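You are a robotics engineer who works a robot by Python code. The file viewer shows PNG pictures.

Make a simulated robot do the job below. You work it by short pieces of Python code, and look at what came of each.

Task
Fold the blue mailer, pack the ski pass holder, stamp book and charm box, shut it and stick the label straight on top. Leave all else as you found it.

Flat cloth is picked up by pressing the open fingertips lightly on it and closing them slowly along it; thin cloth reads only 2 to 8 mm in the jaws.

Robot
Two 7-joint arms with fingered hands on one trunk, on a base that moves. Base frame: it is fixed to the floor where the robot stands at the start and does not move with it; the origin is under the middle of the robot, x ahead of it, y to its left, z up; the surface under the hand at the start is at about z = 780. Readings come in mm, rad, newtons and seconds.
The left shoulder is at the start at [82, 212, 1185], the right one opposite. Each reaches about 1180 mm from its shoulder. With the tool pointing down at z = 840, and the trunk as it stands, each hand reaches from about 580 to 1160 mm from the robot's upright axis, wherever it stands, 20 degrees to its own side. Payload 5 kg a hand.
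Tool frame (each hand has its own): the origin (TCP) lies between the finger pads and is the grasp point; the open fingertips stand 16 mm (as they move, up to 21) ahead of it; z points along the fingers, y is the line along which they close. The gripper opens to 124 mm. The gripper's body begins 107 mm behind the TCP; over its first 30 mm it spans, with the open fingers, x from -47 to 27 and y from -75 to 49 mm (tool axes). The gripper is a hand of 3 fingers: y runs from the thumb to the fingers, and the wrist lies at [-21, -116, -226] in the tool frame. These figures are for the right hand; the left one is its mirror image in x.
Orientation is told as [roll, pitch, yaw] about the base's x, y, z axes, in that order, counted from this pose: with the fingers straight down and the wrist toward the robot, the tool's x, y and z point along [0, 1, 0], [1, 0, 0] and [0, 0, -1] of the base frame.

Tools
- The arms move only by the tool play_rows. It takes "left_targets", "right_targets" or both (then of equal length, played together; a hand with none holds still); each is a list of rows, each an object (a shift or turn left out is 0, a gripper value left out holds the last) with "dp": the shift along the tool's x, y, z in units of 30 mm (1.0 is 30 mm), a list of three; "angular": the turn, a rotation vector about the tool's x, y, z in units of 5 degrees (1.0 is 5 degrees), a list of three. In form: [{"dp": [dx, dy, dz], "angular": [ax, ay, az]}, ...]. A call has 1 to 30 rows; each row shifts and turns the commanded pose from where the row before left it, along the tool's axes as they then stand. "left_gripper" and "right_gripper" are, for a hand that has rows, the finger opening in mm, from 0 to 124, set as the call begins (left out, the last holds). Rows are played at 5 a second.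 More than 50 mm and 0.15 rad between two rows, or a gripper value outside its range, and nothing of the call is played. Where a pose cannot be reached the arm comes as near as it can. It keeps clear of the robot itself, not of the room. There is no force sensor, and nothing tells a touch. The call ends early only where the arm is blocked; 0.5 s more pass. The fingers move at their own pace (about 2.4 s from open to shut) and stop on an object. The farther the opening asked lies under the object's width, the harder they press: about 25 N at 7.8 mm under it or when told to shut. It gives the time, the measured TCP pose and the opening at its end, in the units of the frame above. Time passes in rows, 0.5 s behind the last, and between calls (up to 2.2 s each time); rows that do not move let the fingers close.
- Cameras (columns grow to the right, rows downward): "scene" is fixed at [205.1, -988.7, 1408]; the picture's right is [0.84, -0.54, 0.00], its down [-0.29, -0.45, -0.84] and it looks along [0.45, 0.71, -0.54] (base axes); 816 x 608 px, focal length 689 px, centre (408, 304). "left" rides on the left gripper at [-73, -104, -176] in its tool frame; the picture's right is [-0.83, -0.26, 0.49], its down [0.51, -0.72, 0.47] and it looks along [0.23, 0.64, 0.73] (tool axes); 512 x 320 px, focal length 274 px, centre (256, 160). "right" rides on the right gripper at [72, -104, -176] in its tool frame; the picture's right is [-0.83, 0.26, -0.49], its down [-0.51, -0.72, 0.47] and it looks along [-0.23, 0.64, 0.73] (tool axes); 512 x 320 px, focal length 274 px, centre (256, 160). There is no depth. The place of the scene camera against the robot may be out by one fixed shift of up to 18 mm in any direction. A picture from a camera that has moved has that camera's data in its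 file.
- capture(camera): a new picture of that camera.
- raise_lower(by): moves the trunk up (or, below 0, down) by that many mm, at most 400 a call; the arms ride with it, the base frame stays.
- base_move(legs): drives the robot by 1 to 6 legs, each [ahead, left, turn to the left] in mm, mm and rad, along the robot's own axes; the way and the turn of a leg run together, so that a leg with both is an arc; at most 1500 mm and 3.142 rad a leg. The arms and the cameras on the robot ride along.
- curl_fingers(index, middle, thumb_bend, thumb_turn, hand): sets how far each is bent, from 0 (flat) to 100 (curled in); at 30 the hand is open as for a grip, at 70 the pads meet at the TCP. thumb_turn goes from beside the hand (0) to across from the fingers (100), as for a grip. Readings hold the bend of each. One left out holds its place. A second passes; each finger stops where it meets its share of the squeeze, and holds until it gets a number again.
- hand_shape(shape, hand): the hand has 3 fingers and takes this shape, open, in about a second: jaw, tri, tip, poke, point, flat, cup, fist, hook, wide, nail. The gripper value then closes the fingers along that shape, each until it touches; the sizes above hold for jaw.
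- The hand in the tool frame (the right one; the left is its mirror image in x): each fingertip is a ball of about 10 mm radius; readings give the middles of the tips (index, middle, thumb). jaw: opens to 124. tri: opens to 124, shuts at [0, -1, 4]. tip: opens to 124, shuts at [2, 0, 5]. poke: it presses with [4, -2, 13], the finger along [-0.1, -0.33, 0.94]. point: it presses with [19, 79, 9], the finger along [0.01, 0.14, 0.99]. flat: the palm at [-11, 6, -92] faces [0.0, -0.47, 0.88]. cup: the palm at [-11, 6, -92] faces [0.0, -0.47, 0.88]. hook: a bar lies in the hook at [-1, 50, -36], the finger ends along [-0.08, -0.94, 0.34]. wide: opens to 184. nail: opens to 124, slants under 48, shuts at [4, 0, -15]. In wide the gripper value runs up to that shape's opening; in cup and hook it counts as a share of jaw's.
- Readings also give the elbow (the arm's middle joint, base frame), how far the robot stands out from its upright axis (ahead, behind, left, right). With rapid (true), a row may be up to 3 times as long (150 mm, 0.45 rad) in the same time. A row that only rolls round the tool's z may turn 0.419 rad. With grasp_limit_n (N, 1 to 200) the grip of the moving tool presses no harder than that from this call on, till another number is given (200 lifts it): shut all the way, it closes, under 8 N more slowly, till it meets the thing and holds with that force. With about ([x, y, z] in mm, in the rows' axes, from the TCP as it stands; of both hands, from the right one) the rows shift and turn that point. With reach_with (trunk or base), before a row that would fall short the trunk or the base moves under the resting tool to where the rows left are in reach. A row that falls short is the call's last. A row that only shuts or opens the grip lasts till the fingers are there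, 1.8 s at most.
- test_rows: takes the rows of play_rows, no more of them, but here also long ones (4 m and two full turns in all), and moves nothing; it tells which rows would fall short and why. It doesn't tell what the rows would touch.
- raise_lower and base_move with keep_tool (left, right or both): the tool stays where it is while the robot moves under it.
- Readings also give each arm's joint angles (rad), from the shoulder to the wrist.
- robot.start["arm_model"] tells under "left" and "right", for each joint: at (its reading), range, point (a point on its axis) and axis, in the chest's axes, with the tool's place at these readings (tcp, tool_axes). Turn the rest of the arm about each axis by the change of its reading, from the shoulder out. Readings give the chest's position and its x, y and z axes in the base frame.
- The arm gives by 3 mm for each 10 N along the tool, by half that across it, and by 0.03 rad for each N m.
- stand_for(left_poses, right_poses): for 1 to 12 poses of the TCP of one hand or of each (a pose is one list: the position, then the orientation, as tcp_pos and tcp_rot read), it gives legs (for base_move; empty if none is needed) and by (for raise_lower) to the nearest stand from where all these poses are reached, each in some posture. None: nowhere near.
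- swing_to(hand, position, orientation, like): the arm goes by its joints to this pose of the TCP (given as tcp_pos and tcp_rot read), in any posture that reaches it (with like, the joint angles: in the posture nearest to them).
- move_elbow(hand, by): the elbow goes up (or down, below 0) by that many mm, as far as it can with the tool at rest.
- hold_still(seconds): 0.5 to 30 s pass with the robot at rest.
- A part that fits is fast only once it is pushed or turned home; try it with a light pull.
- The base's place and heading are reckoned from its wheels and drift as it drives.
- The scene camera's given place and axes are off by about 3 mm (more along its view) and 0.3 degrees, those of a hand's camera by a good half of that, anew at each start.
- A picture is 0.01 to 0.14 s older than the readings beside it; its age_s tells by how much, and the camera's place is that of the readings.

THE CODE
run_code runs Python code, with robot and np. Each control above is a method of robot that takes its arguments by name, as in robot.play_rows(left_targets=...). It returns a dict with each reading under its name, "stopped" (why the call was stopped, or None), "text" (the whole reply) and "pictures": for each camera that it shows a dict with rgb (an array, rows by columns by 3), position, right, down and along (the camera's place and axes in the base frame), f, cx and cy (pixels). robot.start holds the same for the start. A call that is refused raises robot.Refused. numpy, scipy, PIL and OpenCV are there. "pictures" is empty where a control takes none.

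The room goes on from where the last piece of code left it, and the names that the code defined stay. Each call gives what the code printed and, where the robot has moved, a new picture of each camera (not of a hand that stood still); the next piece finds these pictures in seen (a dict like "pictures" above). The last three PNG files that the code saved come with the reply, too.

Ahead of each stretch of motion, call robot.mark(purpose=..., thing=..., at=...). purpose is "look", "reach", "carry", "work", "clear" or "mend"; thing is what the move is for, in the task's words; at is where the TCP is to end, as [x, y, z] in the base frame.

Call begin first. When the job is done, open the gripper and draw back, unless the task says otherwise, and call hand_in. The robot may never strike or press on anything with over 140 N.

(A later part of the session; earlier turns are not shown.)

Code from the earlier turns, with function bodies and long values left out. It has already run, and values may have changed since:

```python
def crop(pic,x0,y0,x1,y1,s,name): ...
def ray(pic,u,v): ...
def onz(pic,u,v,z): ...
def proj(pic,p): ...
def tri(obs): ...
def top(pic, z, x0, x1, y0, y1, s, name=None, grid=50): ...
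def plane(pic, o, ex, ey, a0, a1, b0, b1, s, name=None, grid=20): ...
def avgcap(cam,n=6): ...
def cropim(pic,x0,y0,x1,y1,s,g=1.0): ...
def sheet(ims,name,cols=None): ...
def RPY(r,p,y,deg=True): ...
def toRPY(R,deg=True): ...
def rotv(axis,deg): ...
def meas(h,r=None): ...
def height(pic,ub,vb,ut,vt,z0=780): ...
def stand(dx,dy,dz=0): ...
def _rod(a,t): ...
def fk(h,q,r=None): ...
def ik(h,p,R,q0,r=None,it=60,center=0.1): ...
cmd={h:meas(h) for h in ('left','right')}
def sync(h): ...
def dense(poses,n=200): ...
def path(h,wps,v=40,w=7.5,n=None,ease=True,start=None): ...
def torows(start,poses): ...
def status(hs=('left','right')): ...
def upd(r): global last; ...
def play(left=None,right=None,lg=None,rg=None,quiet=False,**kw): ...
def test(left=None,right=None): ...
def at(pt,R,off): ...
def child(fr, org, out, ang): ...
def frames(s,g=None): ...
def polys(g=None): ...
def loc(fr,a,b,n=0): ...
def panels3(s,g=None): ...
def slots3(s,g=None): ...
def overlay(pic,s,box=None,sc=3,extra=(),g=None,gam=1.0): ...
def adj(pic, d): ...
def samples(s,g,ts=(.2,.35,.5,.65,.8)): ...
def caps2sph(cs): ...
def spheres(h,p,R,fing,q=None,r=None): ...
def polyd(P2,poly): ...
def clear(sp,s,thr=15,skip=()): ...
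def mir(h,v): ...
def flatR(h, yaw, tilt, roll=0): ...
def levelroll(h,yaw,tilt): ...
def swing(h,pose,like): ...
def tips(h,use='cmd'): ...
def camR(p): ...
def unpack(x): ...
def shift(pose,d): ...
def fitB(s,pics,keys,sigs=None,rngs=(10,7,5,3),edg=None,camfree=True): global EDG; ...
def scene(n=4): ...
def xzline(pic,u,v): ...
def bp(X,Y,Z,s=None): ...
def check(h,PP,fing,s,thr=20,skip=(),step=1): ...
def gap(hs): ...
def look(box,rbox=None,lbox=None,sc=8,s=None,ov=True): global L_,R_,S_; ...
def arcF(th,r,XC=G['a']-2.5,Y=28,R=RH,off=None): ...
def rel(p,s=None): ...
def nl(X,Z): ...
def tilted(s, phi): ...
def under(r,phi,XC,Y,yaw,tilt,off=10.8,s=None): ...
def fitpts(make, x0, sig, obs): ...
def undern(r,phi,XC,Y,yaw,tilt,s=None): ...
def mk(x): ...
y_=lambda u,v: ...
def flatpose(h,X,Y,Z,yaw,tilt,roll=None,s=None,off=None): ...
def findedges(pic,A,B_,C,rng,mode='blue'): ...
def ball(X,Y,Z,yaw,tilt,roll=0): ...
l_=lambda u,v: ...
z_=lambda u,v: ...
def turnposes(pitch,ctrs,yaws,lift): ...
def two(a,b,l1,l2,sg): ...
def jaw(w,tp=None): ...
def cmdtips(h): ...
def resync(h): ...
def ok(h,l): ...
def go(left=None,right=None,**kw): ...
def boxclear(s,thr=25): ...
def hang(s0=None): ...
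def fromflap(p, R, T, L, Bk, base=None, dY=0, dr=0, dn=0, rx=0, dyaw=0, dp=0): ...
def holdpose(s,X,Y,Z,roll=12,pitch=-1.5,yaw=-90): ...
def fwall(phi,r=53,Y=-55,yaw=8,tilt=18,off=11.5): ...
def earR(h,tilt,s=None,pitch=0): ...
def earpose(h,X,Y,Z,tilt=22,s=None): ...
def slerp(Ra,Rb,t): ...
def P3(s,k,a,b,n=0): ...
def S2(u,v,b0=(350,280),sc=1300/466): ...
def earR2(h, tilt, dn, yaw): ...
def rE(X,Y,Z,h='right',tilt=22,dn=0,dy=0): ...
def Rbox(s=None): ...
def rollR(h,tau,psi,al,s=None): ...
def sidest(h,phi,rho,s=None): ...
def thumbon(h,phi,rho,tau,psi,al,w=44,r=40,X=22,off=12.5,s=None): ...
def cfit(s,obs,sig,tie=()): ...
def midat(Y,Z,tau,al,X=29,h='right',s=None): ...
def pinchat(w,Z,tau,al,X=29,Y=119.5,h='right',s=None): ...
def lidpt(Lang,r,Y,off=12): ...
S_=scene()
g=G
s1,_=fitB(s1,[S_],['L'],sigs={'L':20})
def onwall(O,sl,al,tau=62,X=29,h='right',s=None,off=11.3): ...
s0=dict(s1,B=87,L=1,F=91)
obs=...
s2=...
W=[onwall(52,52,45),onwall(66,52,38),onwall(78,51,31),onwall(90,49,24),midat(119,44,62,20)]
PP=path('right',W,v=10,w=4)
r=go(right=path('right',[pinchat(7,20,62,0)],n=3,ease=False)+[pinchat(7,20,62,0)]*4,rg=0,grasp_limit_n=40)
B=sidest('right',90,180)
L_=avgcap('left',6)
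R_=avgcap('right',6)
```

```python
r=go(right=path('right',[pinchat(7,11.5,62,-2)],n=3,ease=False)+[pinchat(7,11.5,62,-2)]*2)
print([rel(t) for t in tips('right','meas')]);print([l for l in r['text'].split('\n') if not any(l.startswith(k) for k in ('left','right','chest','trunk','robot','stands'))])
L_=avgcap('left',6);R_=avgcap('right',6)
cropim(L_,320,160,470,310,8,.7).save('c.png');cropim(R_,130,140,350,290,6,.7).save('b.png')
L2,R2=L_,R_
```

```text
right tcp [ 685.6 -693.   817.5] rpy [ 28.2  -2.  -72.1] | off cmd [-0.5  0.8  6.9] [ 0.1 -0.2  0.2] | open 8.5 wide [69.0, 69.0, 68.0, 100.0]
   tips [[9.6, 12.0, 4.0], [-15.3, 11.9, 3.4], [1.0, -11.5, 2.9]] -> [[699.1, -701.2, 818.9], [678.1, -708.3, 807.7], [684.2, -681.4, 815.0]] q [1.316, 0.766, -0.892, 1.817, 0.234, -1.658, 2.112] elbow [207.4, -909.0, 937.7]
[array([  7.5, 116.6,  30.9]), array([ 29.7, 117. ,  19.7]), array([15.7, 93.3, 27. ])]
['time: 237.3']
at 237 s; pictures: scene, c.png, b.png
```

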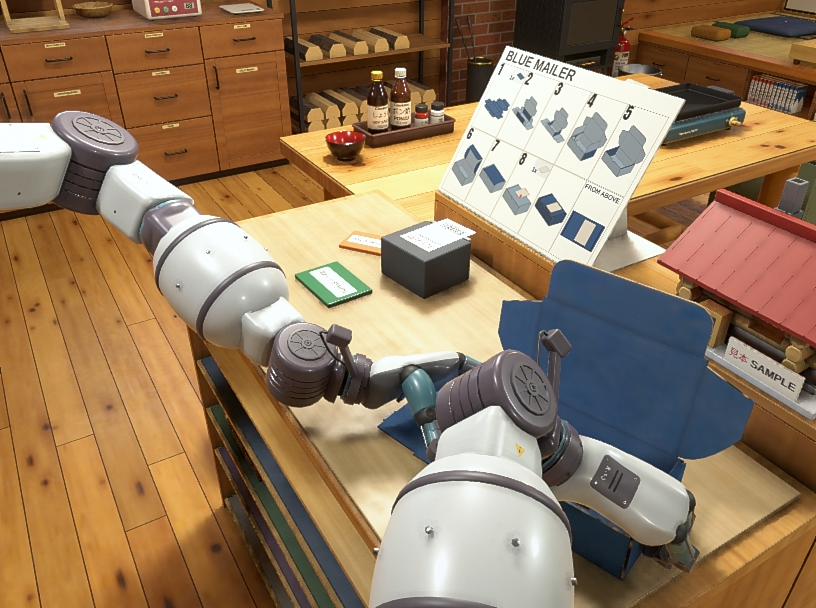

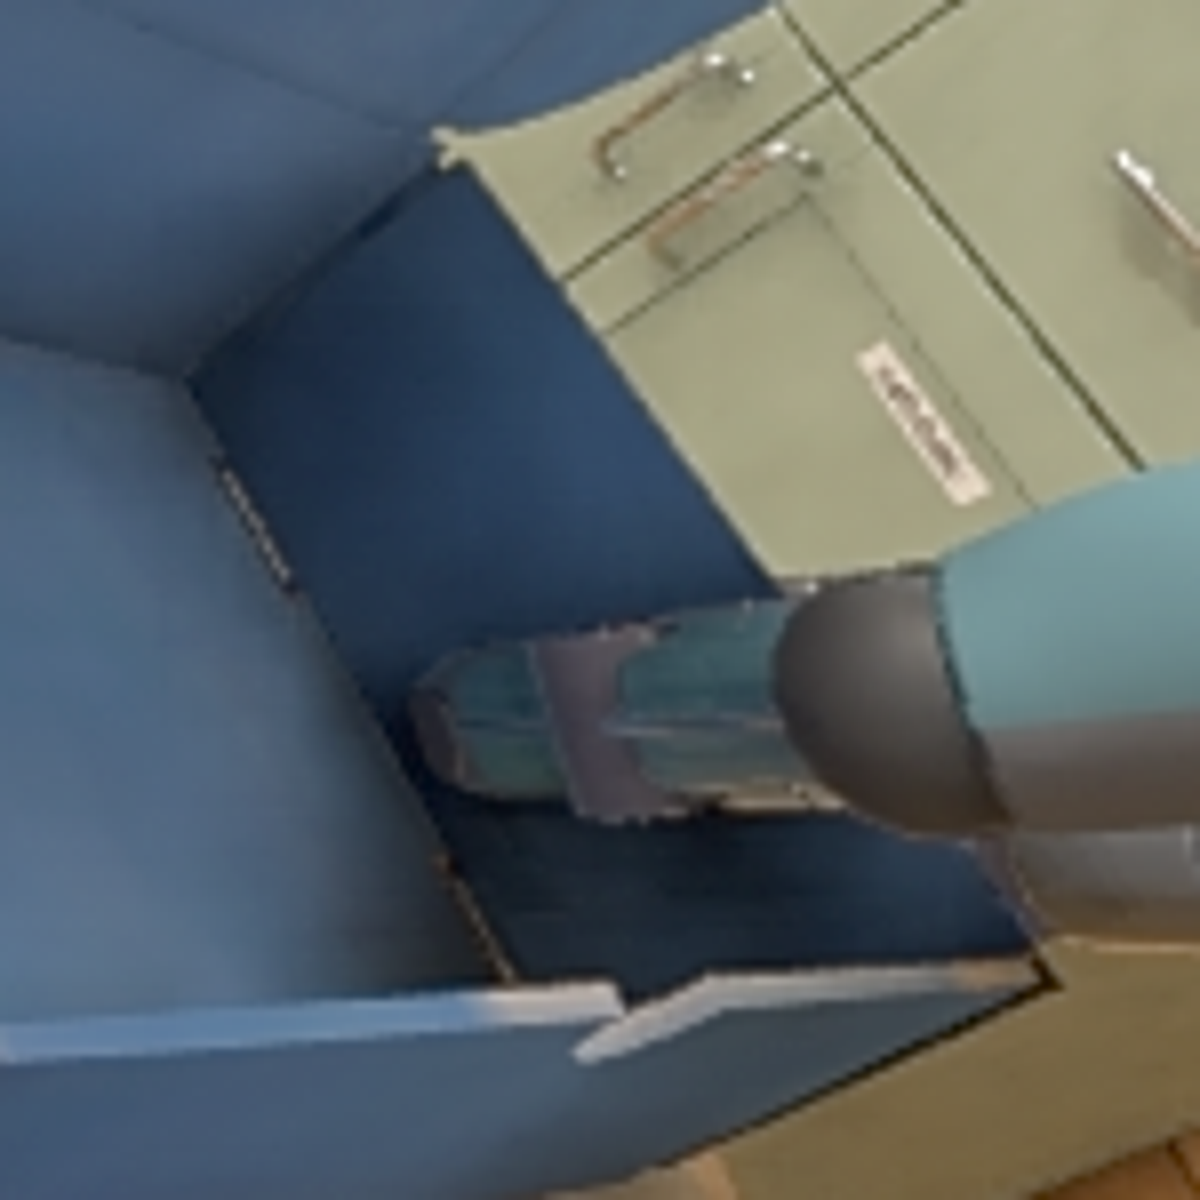

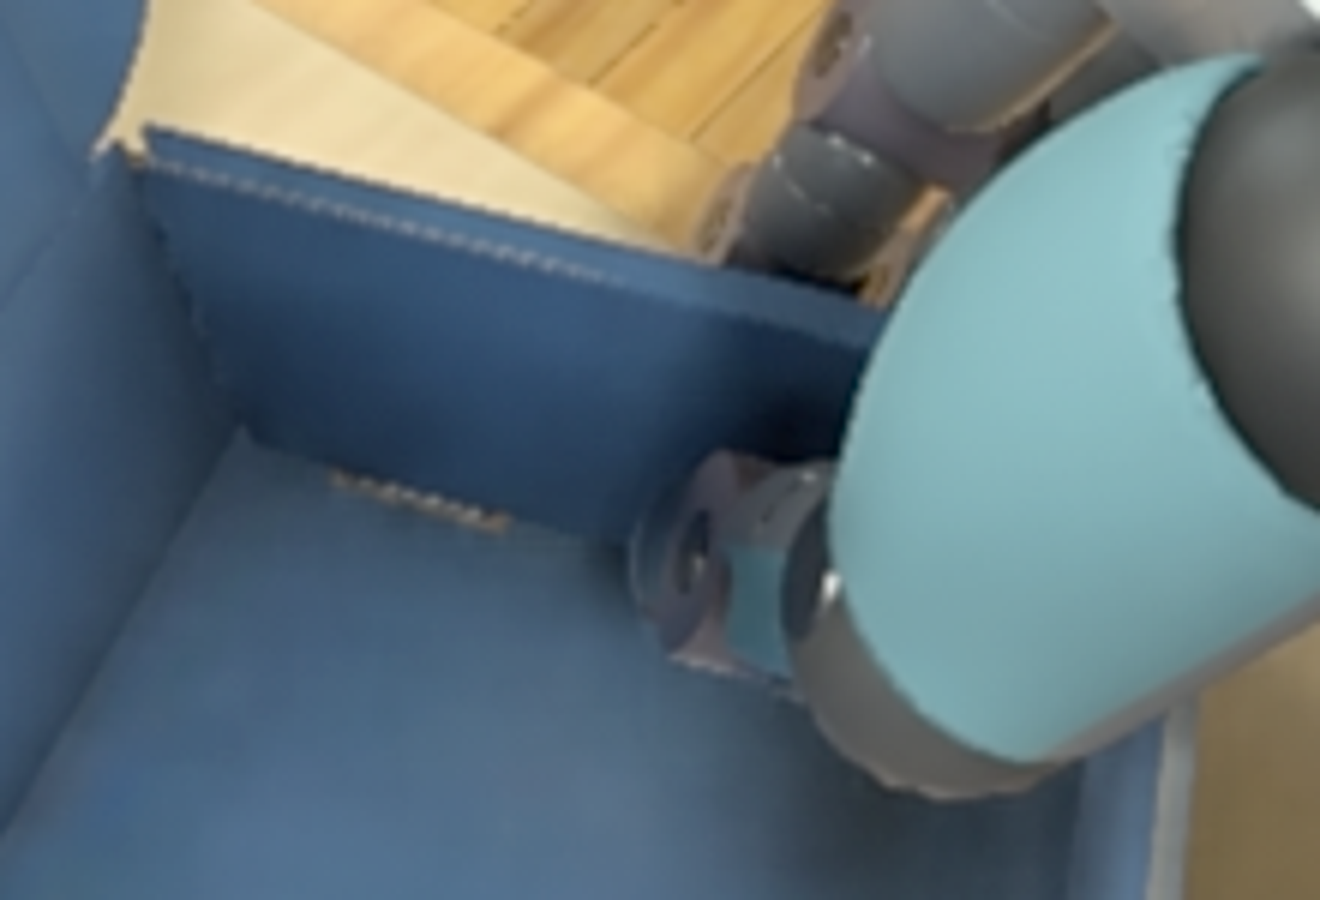

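```python
def topat(Y,Z,tau,X=20,w=30,h='right',s=None): return at(bp(X,Y*(1 if h=='right' else -1),Z,s),rollR(h,tau,0,0,s),mir(h,np.array([-15.5,w/2+10,4.9])))
go(right=[pinchat(7,19,62,0)]*3,rg=30,quiet=True)
W=[topat(131.5,45,64,X=29),topat(130,80,74,X=25),topat(116,88,79),topat(104,84,80)]
PP=path('right',W,v=16,w=6);check('right',PP,jaw(30),B,thr=5)
r=go(right=PP)
L_=avgcap('left',6);R_=avgcap('right',6);L3,R3=L_,R_
cropim(L_,320,160,470,310,8,.7).save('c.png');overlay(R_,B,(130,140,350,320),6,[(t,9.5) for t in tips('right','meas')],gam=.7).save('b.png')
print([rel(t) for t in tips('right','meas')])
```

```text
right tcp [ 689.4 -666.2  878.7] rpy [  9.6   0.1 -72.5] | off cmd [-0.1 -1.4 -0.8] [-0.   0.4 -0.1] | open 27.0 wide [60.0, 59.0, 62.0, 100.0]
   tips [[8.3, 25.3, 4.6], [-16.0, 26.2, 5.7], [-0.2, -23.8, 4.6]] -> [[705.5, -687.6, 875.5], [683.1, -695.6, 870.4], [682.8, -643.3, 874.2]] q [1.525, 0.635, -0.908, 1.676, 0.421, -1.984, 1.876] elbow [284.1, -859.9, 979.7]
[array([ -2.8, 105.6,  87.5]), array([ 21. , 106.5,  82.4]), array([ 5.5, 56.5, 86.2])]
at 242 s; pictures: scene, right, c.png, b.png
```

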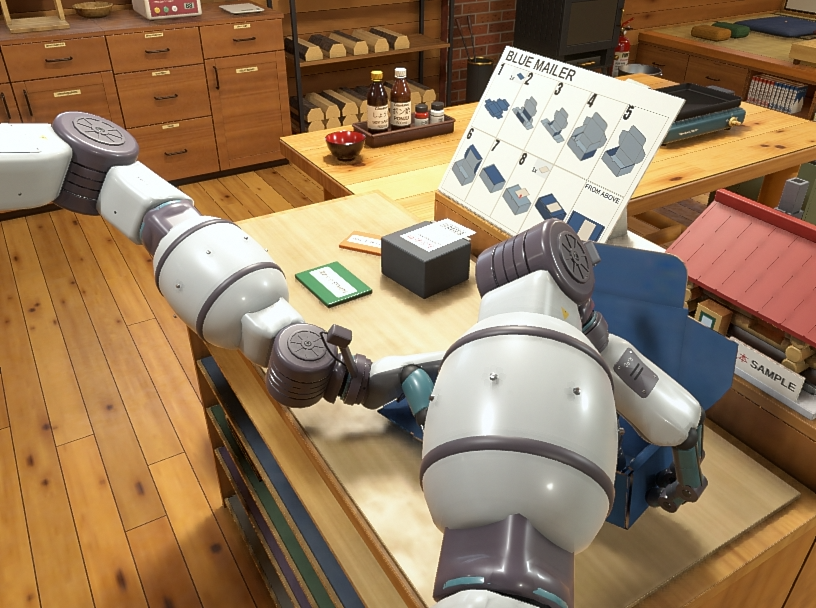

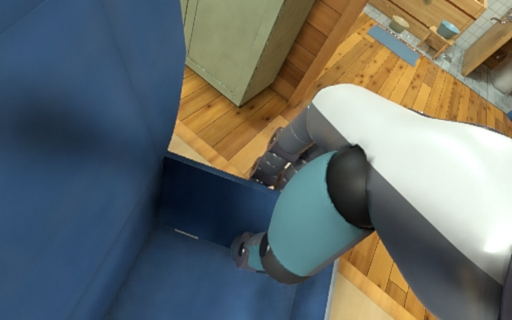

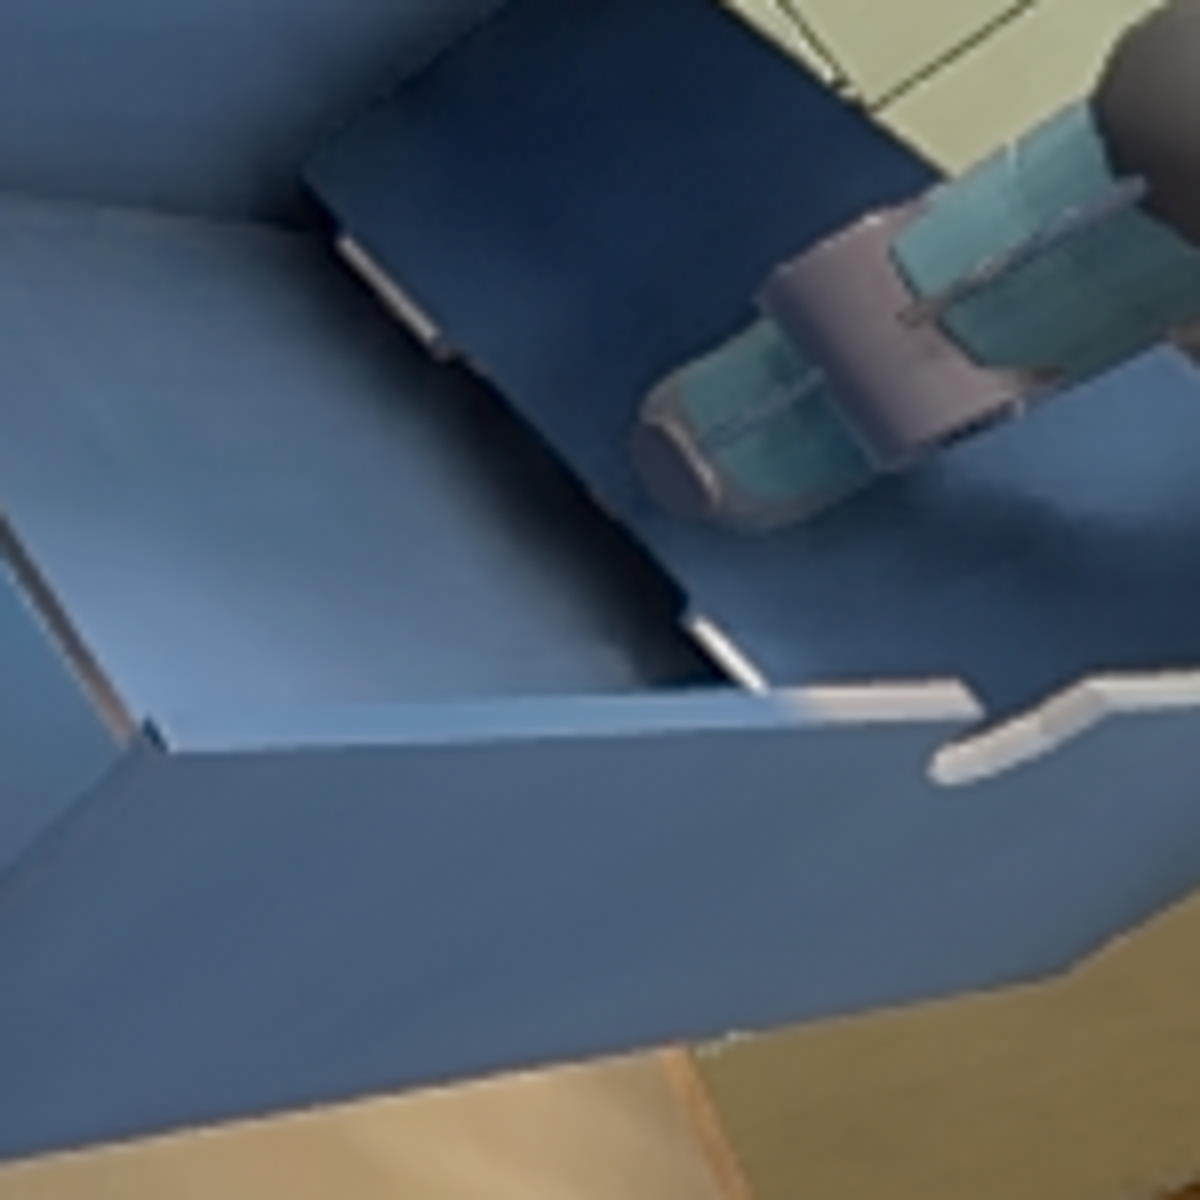

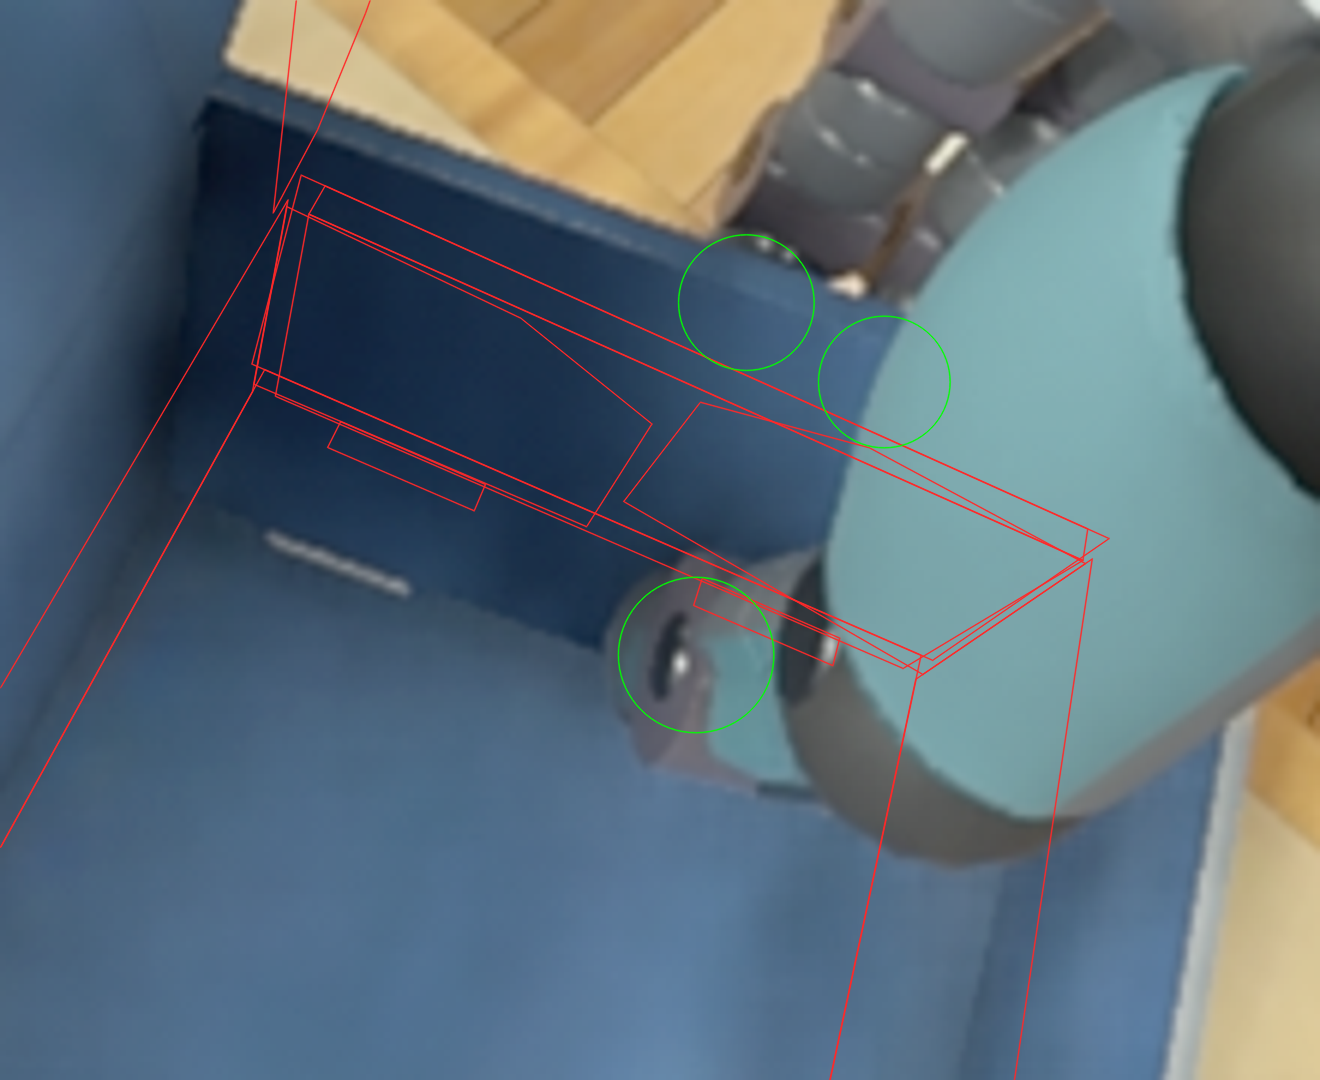

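```python
S_=scene()
s0=dict(sidest('right',88,145),rx=8,z=802)
s3,_=s0,None
obs=[(L_,(320,160),8,[('F',g['hf'],-g['bw'],150,735),('F',g['hf'],-11,965,697),('F',g['hf'],11,1105,690),('I+',g['hi'],-g['si1'],303,180)]),
(R_,(130,140),6,[('I+',0,-g['si0'],208,95),('O+',g['ho'],-g['so'],222,68),('I+',g['hi'],-g['si1'],172,492)])]
s3=cfit(s0,obs,{'x':10,'y':10,'z':20,'yaw':8,'rx':15,'ry':3,'F':3,'O+':5,'R+':20},tie=[('I+','R+')])
s3,ps=fitB(s3,[S_,L_,R_],['x','y','z','yaw','rx','ry','F','B','L'],sigs={'x':3,'y':3,'z':3,'rx':2,'ry':2,'yaw':2,'F':2,'B':3,'L':3},rngs=(6,4,3))
overlay(L_,s3,(200,60,512,320),4).save('c.png');overlay(S_,s3,(350,230,816,608),2.8).save('a.png')
print([rel(t,s3) for t in tips('right','meas')], bp(0,109,0,s3), bp(0,-109,0,s3))
```

```text
{'x': 669.1, 'y': -582.7, 'z': 822.9, 'yaw': -164.2, 'rx': 10.2, 'ry': -10.2, 'F': 85.4, 'O+': 89.2, 'R+': 73.4} err [0.  0.3 0.5 0.5 2.1 1.8 0.3]
fit [35, 37, 17] rms 0.2 {'x': 669.6, 'y': -584.2, 'z': 824.5, 'yaw': -164.5, 'rx': 10.2, 'ry': -10.7, 'F': 84.6, 'B': 90.0, 'L': -1.0}
[array([  2.6, 116.7,  31.3]), array([ 24.9, 116.7,  21.6]), array([12.3, 68.1, 36.8])] [ 701.7 -686.6  843.5] [ 637.5 -481.7  805.5]
at 242 s; pictures: c.png, a.png
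```

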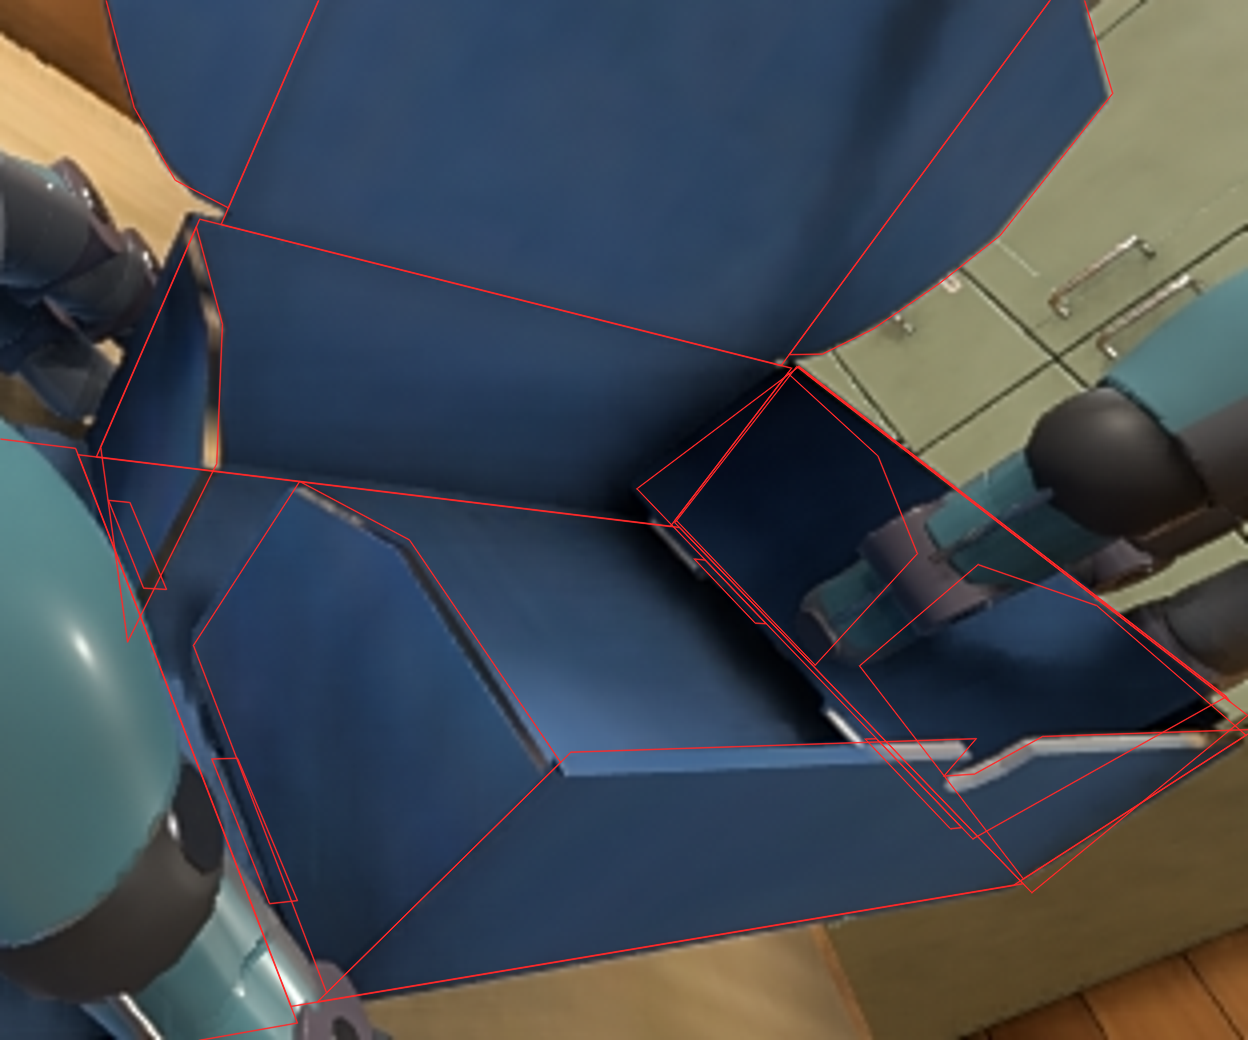

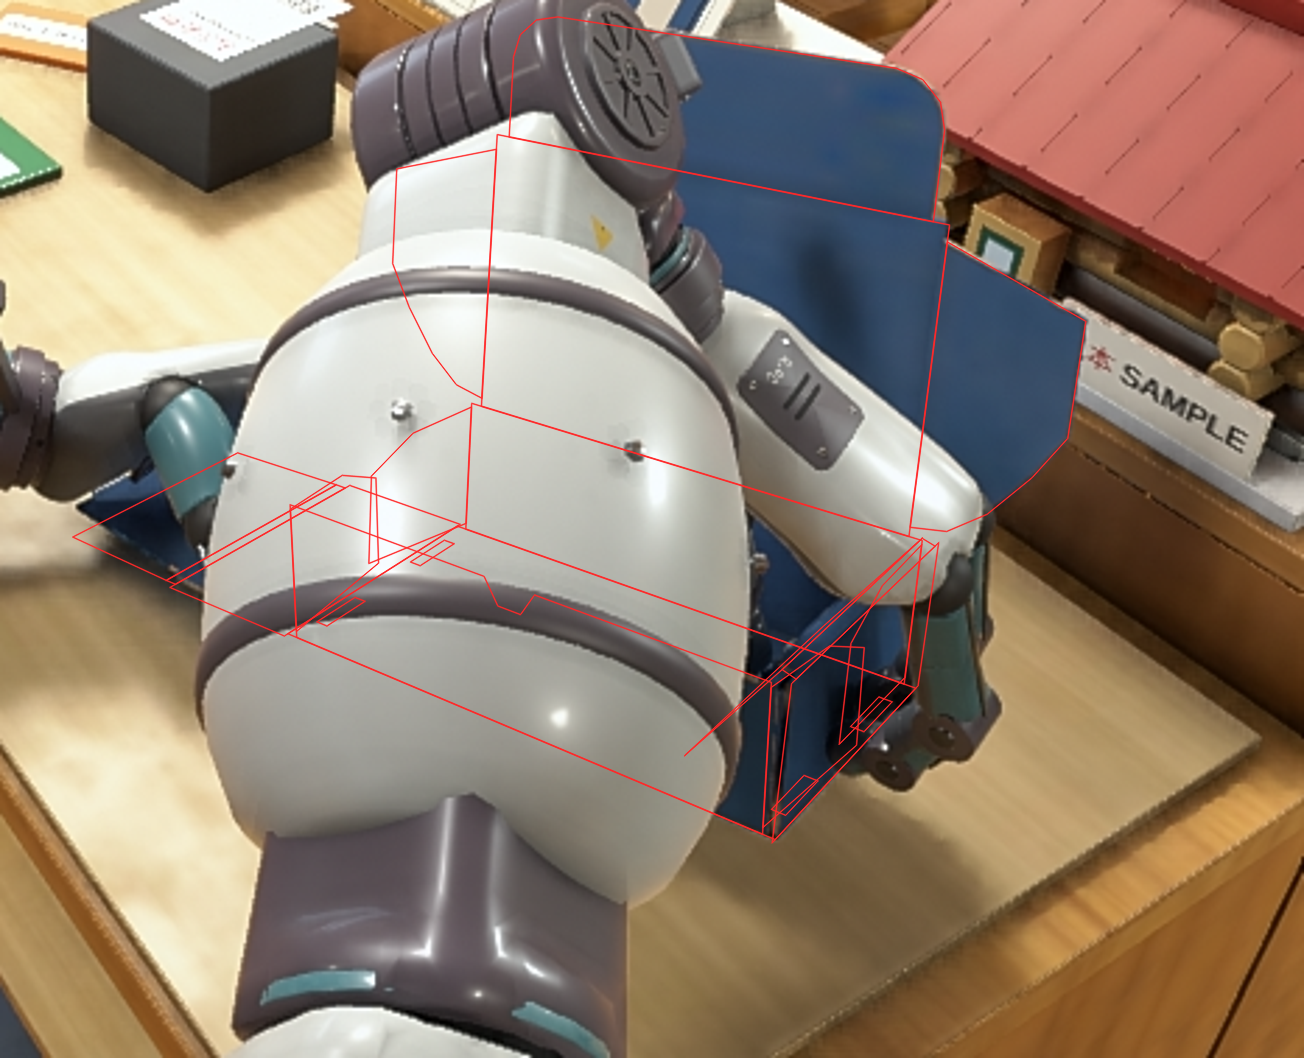

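```python
def TB(s):
    F=frames(s)['base'];return F[0],np.array(F[1:]).T
def carryto(pose,sa,sb):
    pa,Ra=TB(sa);pb,Rb=TB(sb);return (pb+Rb@Ra.T@(pose[0]-pa),Rb@Ra.T@pose[1])
tg=carryto(cmd['right'],s3,dict(B,z=787.5));print(rel(tg[0]),toRPY(tg[1]))
robot.mark(purpose='mend',thing='blue mailer',at=[float(v) for v in tg[0]])
r=go(right=path('right',[tg],v=12,w=4),quiet=True)
r=go(right=[tg]*2+path('right',[(tg[0]+[0,0,4],tg[1])],n=6,start=tg),rg=150)
B=sidest('right',52,103)
look((350,230,816,608),rbox=(0,0,512,320),lbox=(200,60,512,320))
```

```text
[12.5 91.2 37.6] [ 21.1   9.8 -70.2]
right tcp [ 688.6 -677.3  828.9] rpy [ 21.3   9.9 -70.2] | off cmd [ 1.9  1.2 -0.7] [ 0.1 -0.1 -0. ] | open 149.1 wide [25.0, 25.0, 0.0, 100.0]
   tips [[8.9, 84.0, -4.5], [-16.1, 84.4, -2.8], [-0.3, -85.4, -4.9]] -> [[723.4, -754.1, 821.8], [701.5, -760.4, 811.3], [658.4, -599.6, 847.9]] q [1.349, 0.726, -0.789, 1.745, 0.48, -1.705, 1.979] elbow [223.9, -898.0, 946.2]
at 248 s; pictures: scene, right, left, a.png, b.png, c.png
```

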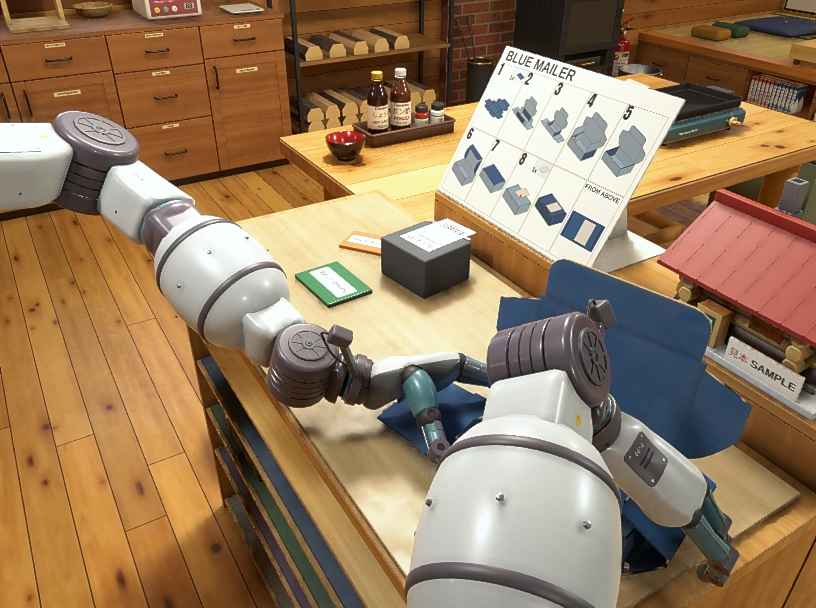

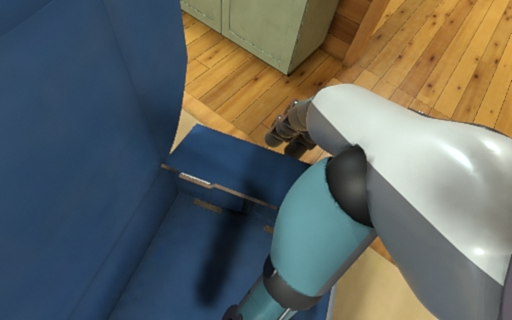

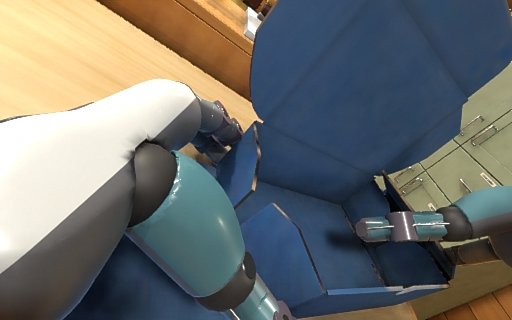

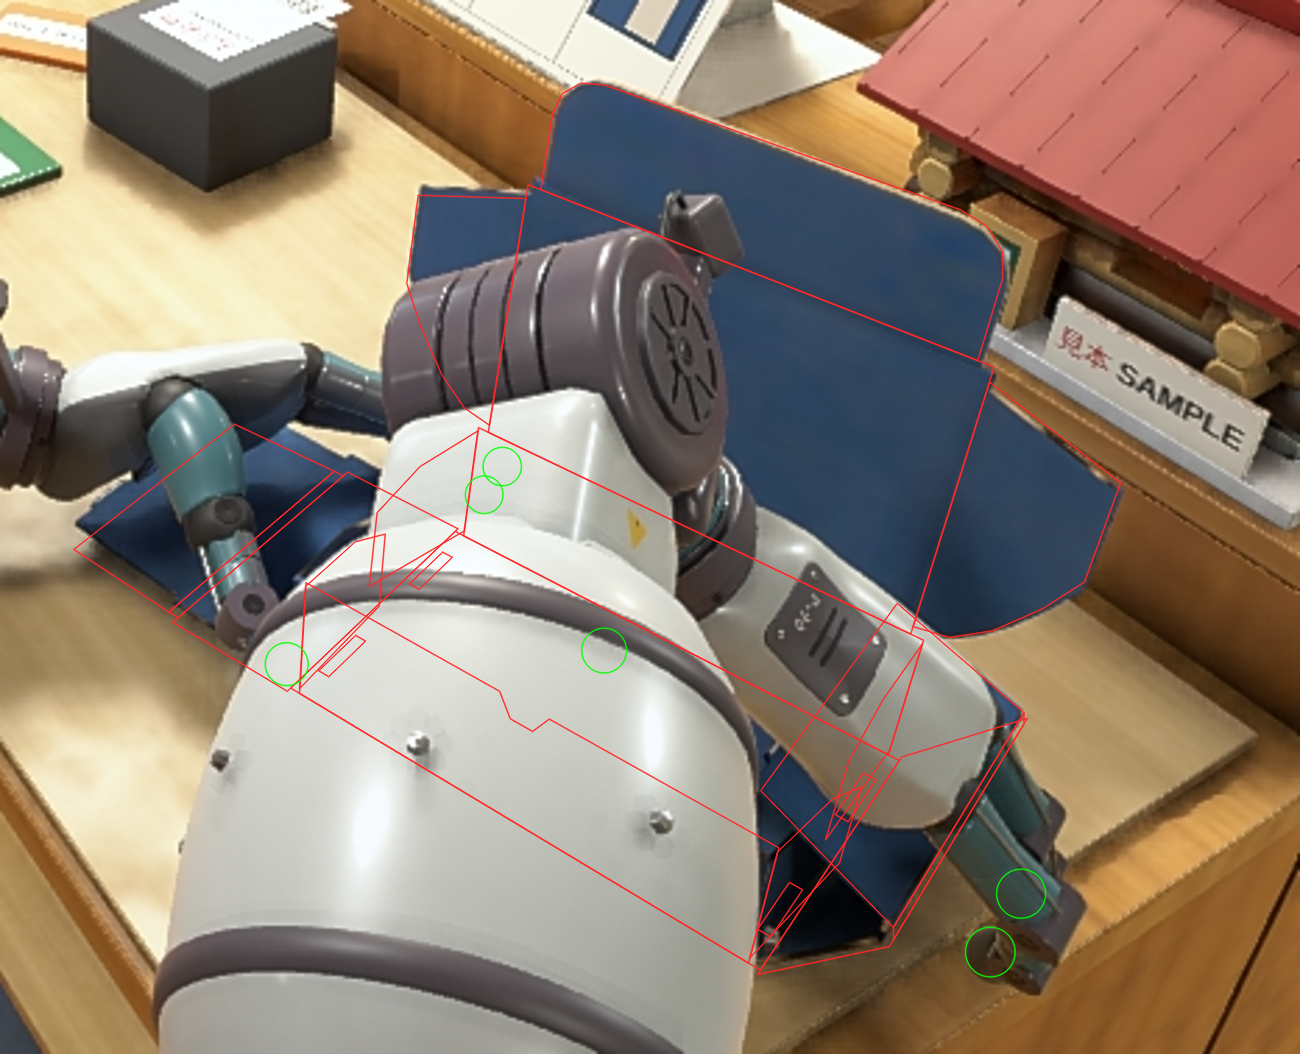

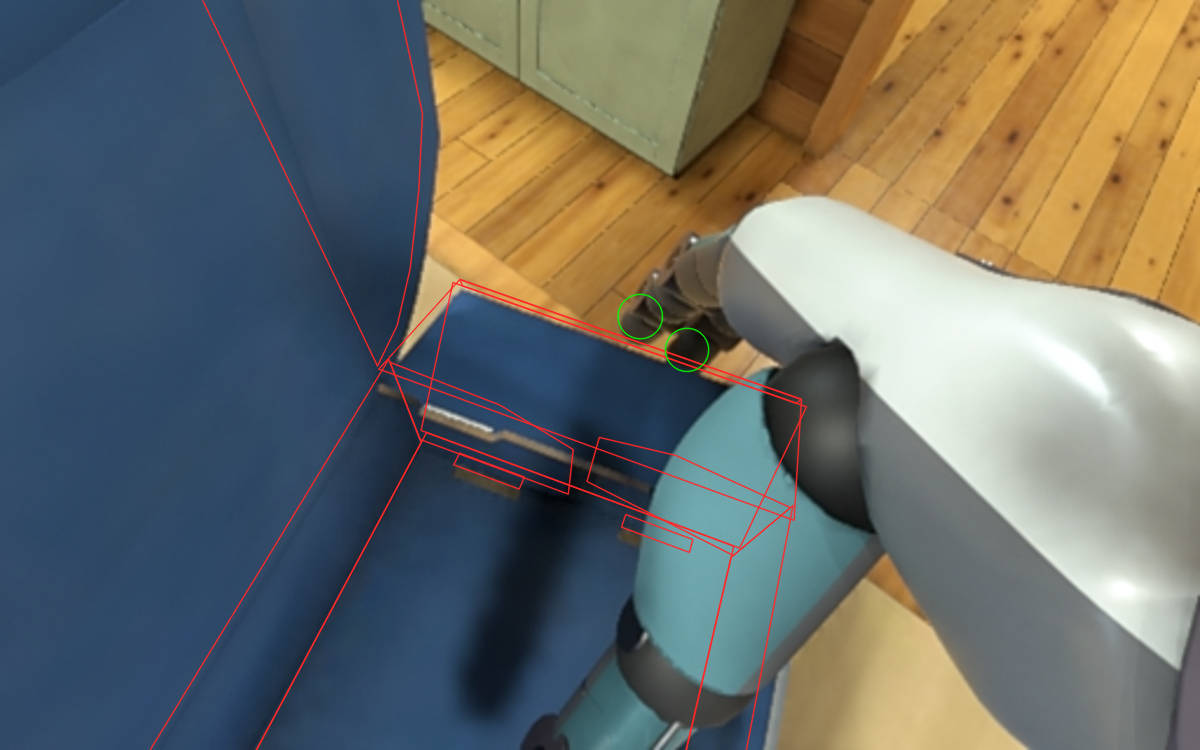

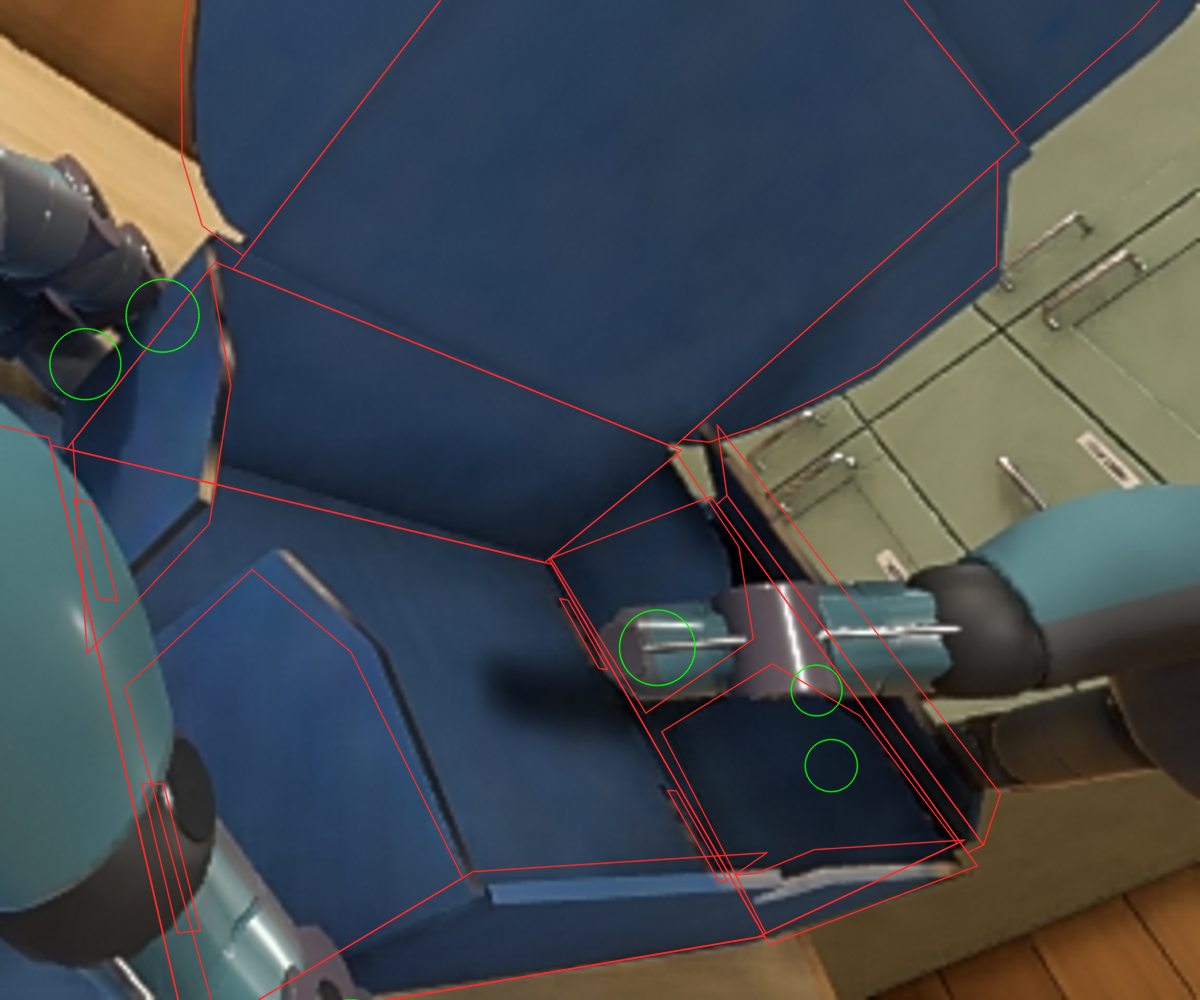

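```python
status(['left'])
R_=avgcap('right',10);cropim(R_,150,150,290,240,9,.7).save('b.png')
cropim(S_,590,480,710,590,10,.7).save('a.png')
s0=dict(B)
obs=[(L_,(200,60),1200/312,[('B',0,g['bw'],549,560),('B',g['hb'],g['bw'],674,448),('B',g['hb'],-g['bw'],212,243),('BE-',g['el'],g['e3'],205,498),('FE-',g['el'],g['e3'],277,552),('F',g['hf'],-g['bw'],482,885),('F',g['hf'],g['bw'],948,868),('F',g['hf'],-11,778,875),('I+',g['hi'],-g['si1'],702,428)]),
(S_,(350,230),1300/466,[('I-',g['hi'],g['si1'],77,522),('W-',g['wl'],g['w2'],420,187),('W+',g['wl'],g['w2'],1119,488),('O+',g['ho'],g['so'],886,940),('O+',g['ho'],-g['so'],1025,718),('O+',0,g['so'],758,965)]),
(R_,(0,0),1200/512,[('I+',0,-g['si0'],459,291),('I+',g['hi'],-g['si1'],379,387)])]
s4=cfit(s0,obs,{'x':20,'y':20,'z':10,'yaw':10,'rx':5,'ry':5,'F':10,'B':10,'L':10,'O+':30,'R+':30,'O-':10,'FE-':20,'BE-':20},tie=[('I+','R+')])
print(bp(0,109,0,s4),bp(0,-109,0,s4))
overlay(R_,s4,(100,100,400,320),4).save('c.png')
```

```text
left tcp [ 642.7 -492.4  816.5] rpy [-68.2   0.   16.8] | off cmd [ 0.5 -0.3 -2.2] [-0.2 -0.1  0.2] | open 140.5 wide [28.0, 27.0, 12.0, 98.0]
   tips [[-9.3, 78.3, -1.4], [14.8, 79.4, -0.6], [0.2, -80.9, -2.1]] -> [[718.3, -471.8, 825.7], [716.9, -463.6, 803.0], [564.7, -513.9, 817.1]] q [1.806, 0.602, -1.85, 1.798, 2.798, 0.668, -0.021] elbow [327.3, 65.4, 1051.5]
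{'x': 671.8, 'y': -585.1, 'z': 789.0, 'yaw': -163.1, 'rx': -0.7, 'ry': -0.0, 'F': 85.4, 'B': 87.6, 'L': 0.4, 'O+': 52.8, 'R+': 53.8, 'O-': 4.1, 'FE-': 90.2, 'BE-': 79.7} err [2.2 0.9 0.4 0.1 0.  0.8 7.3 0.6 0.6 0.5 0.9 0.1 2.2 0.3 3.4 3.8 2.3]
[ 703.5 -689.4  787.8] [ 640.  -480.8  790.3]
at 248 s; pictures: b.png, a.png, c.png
```

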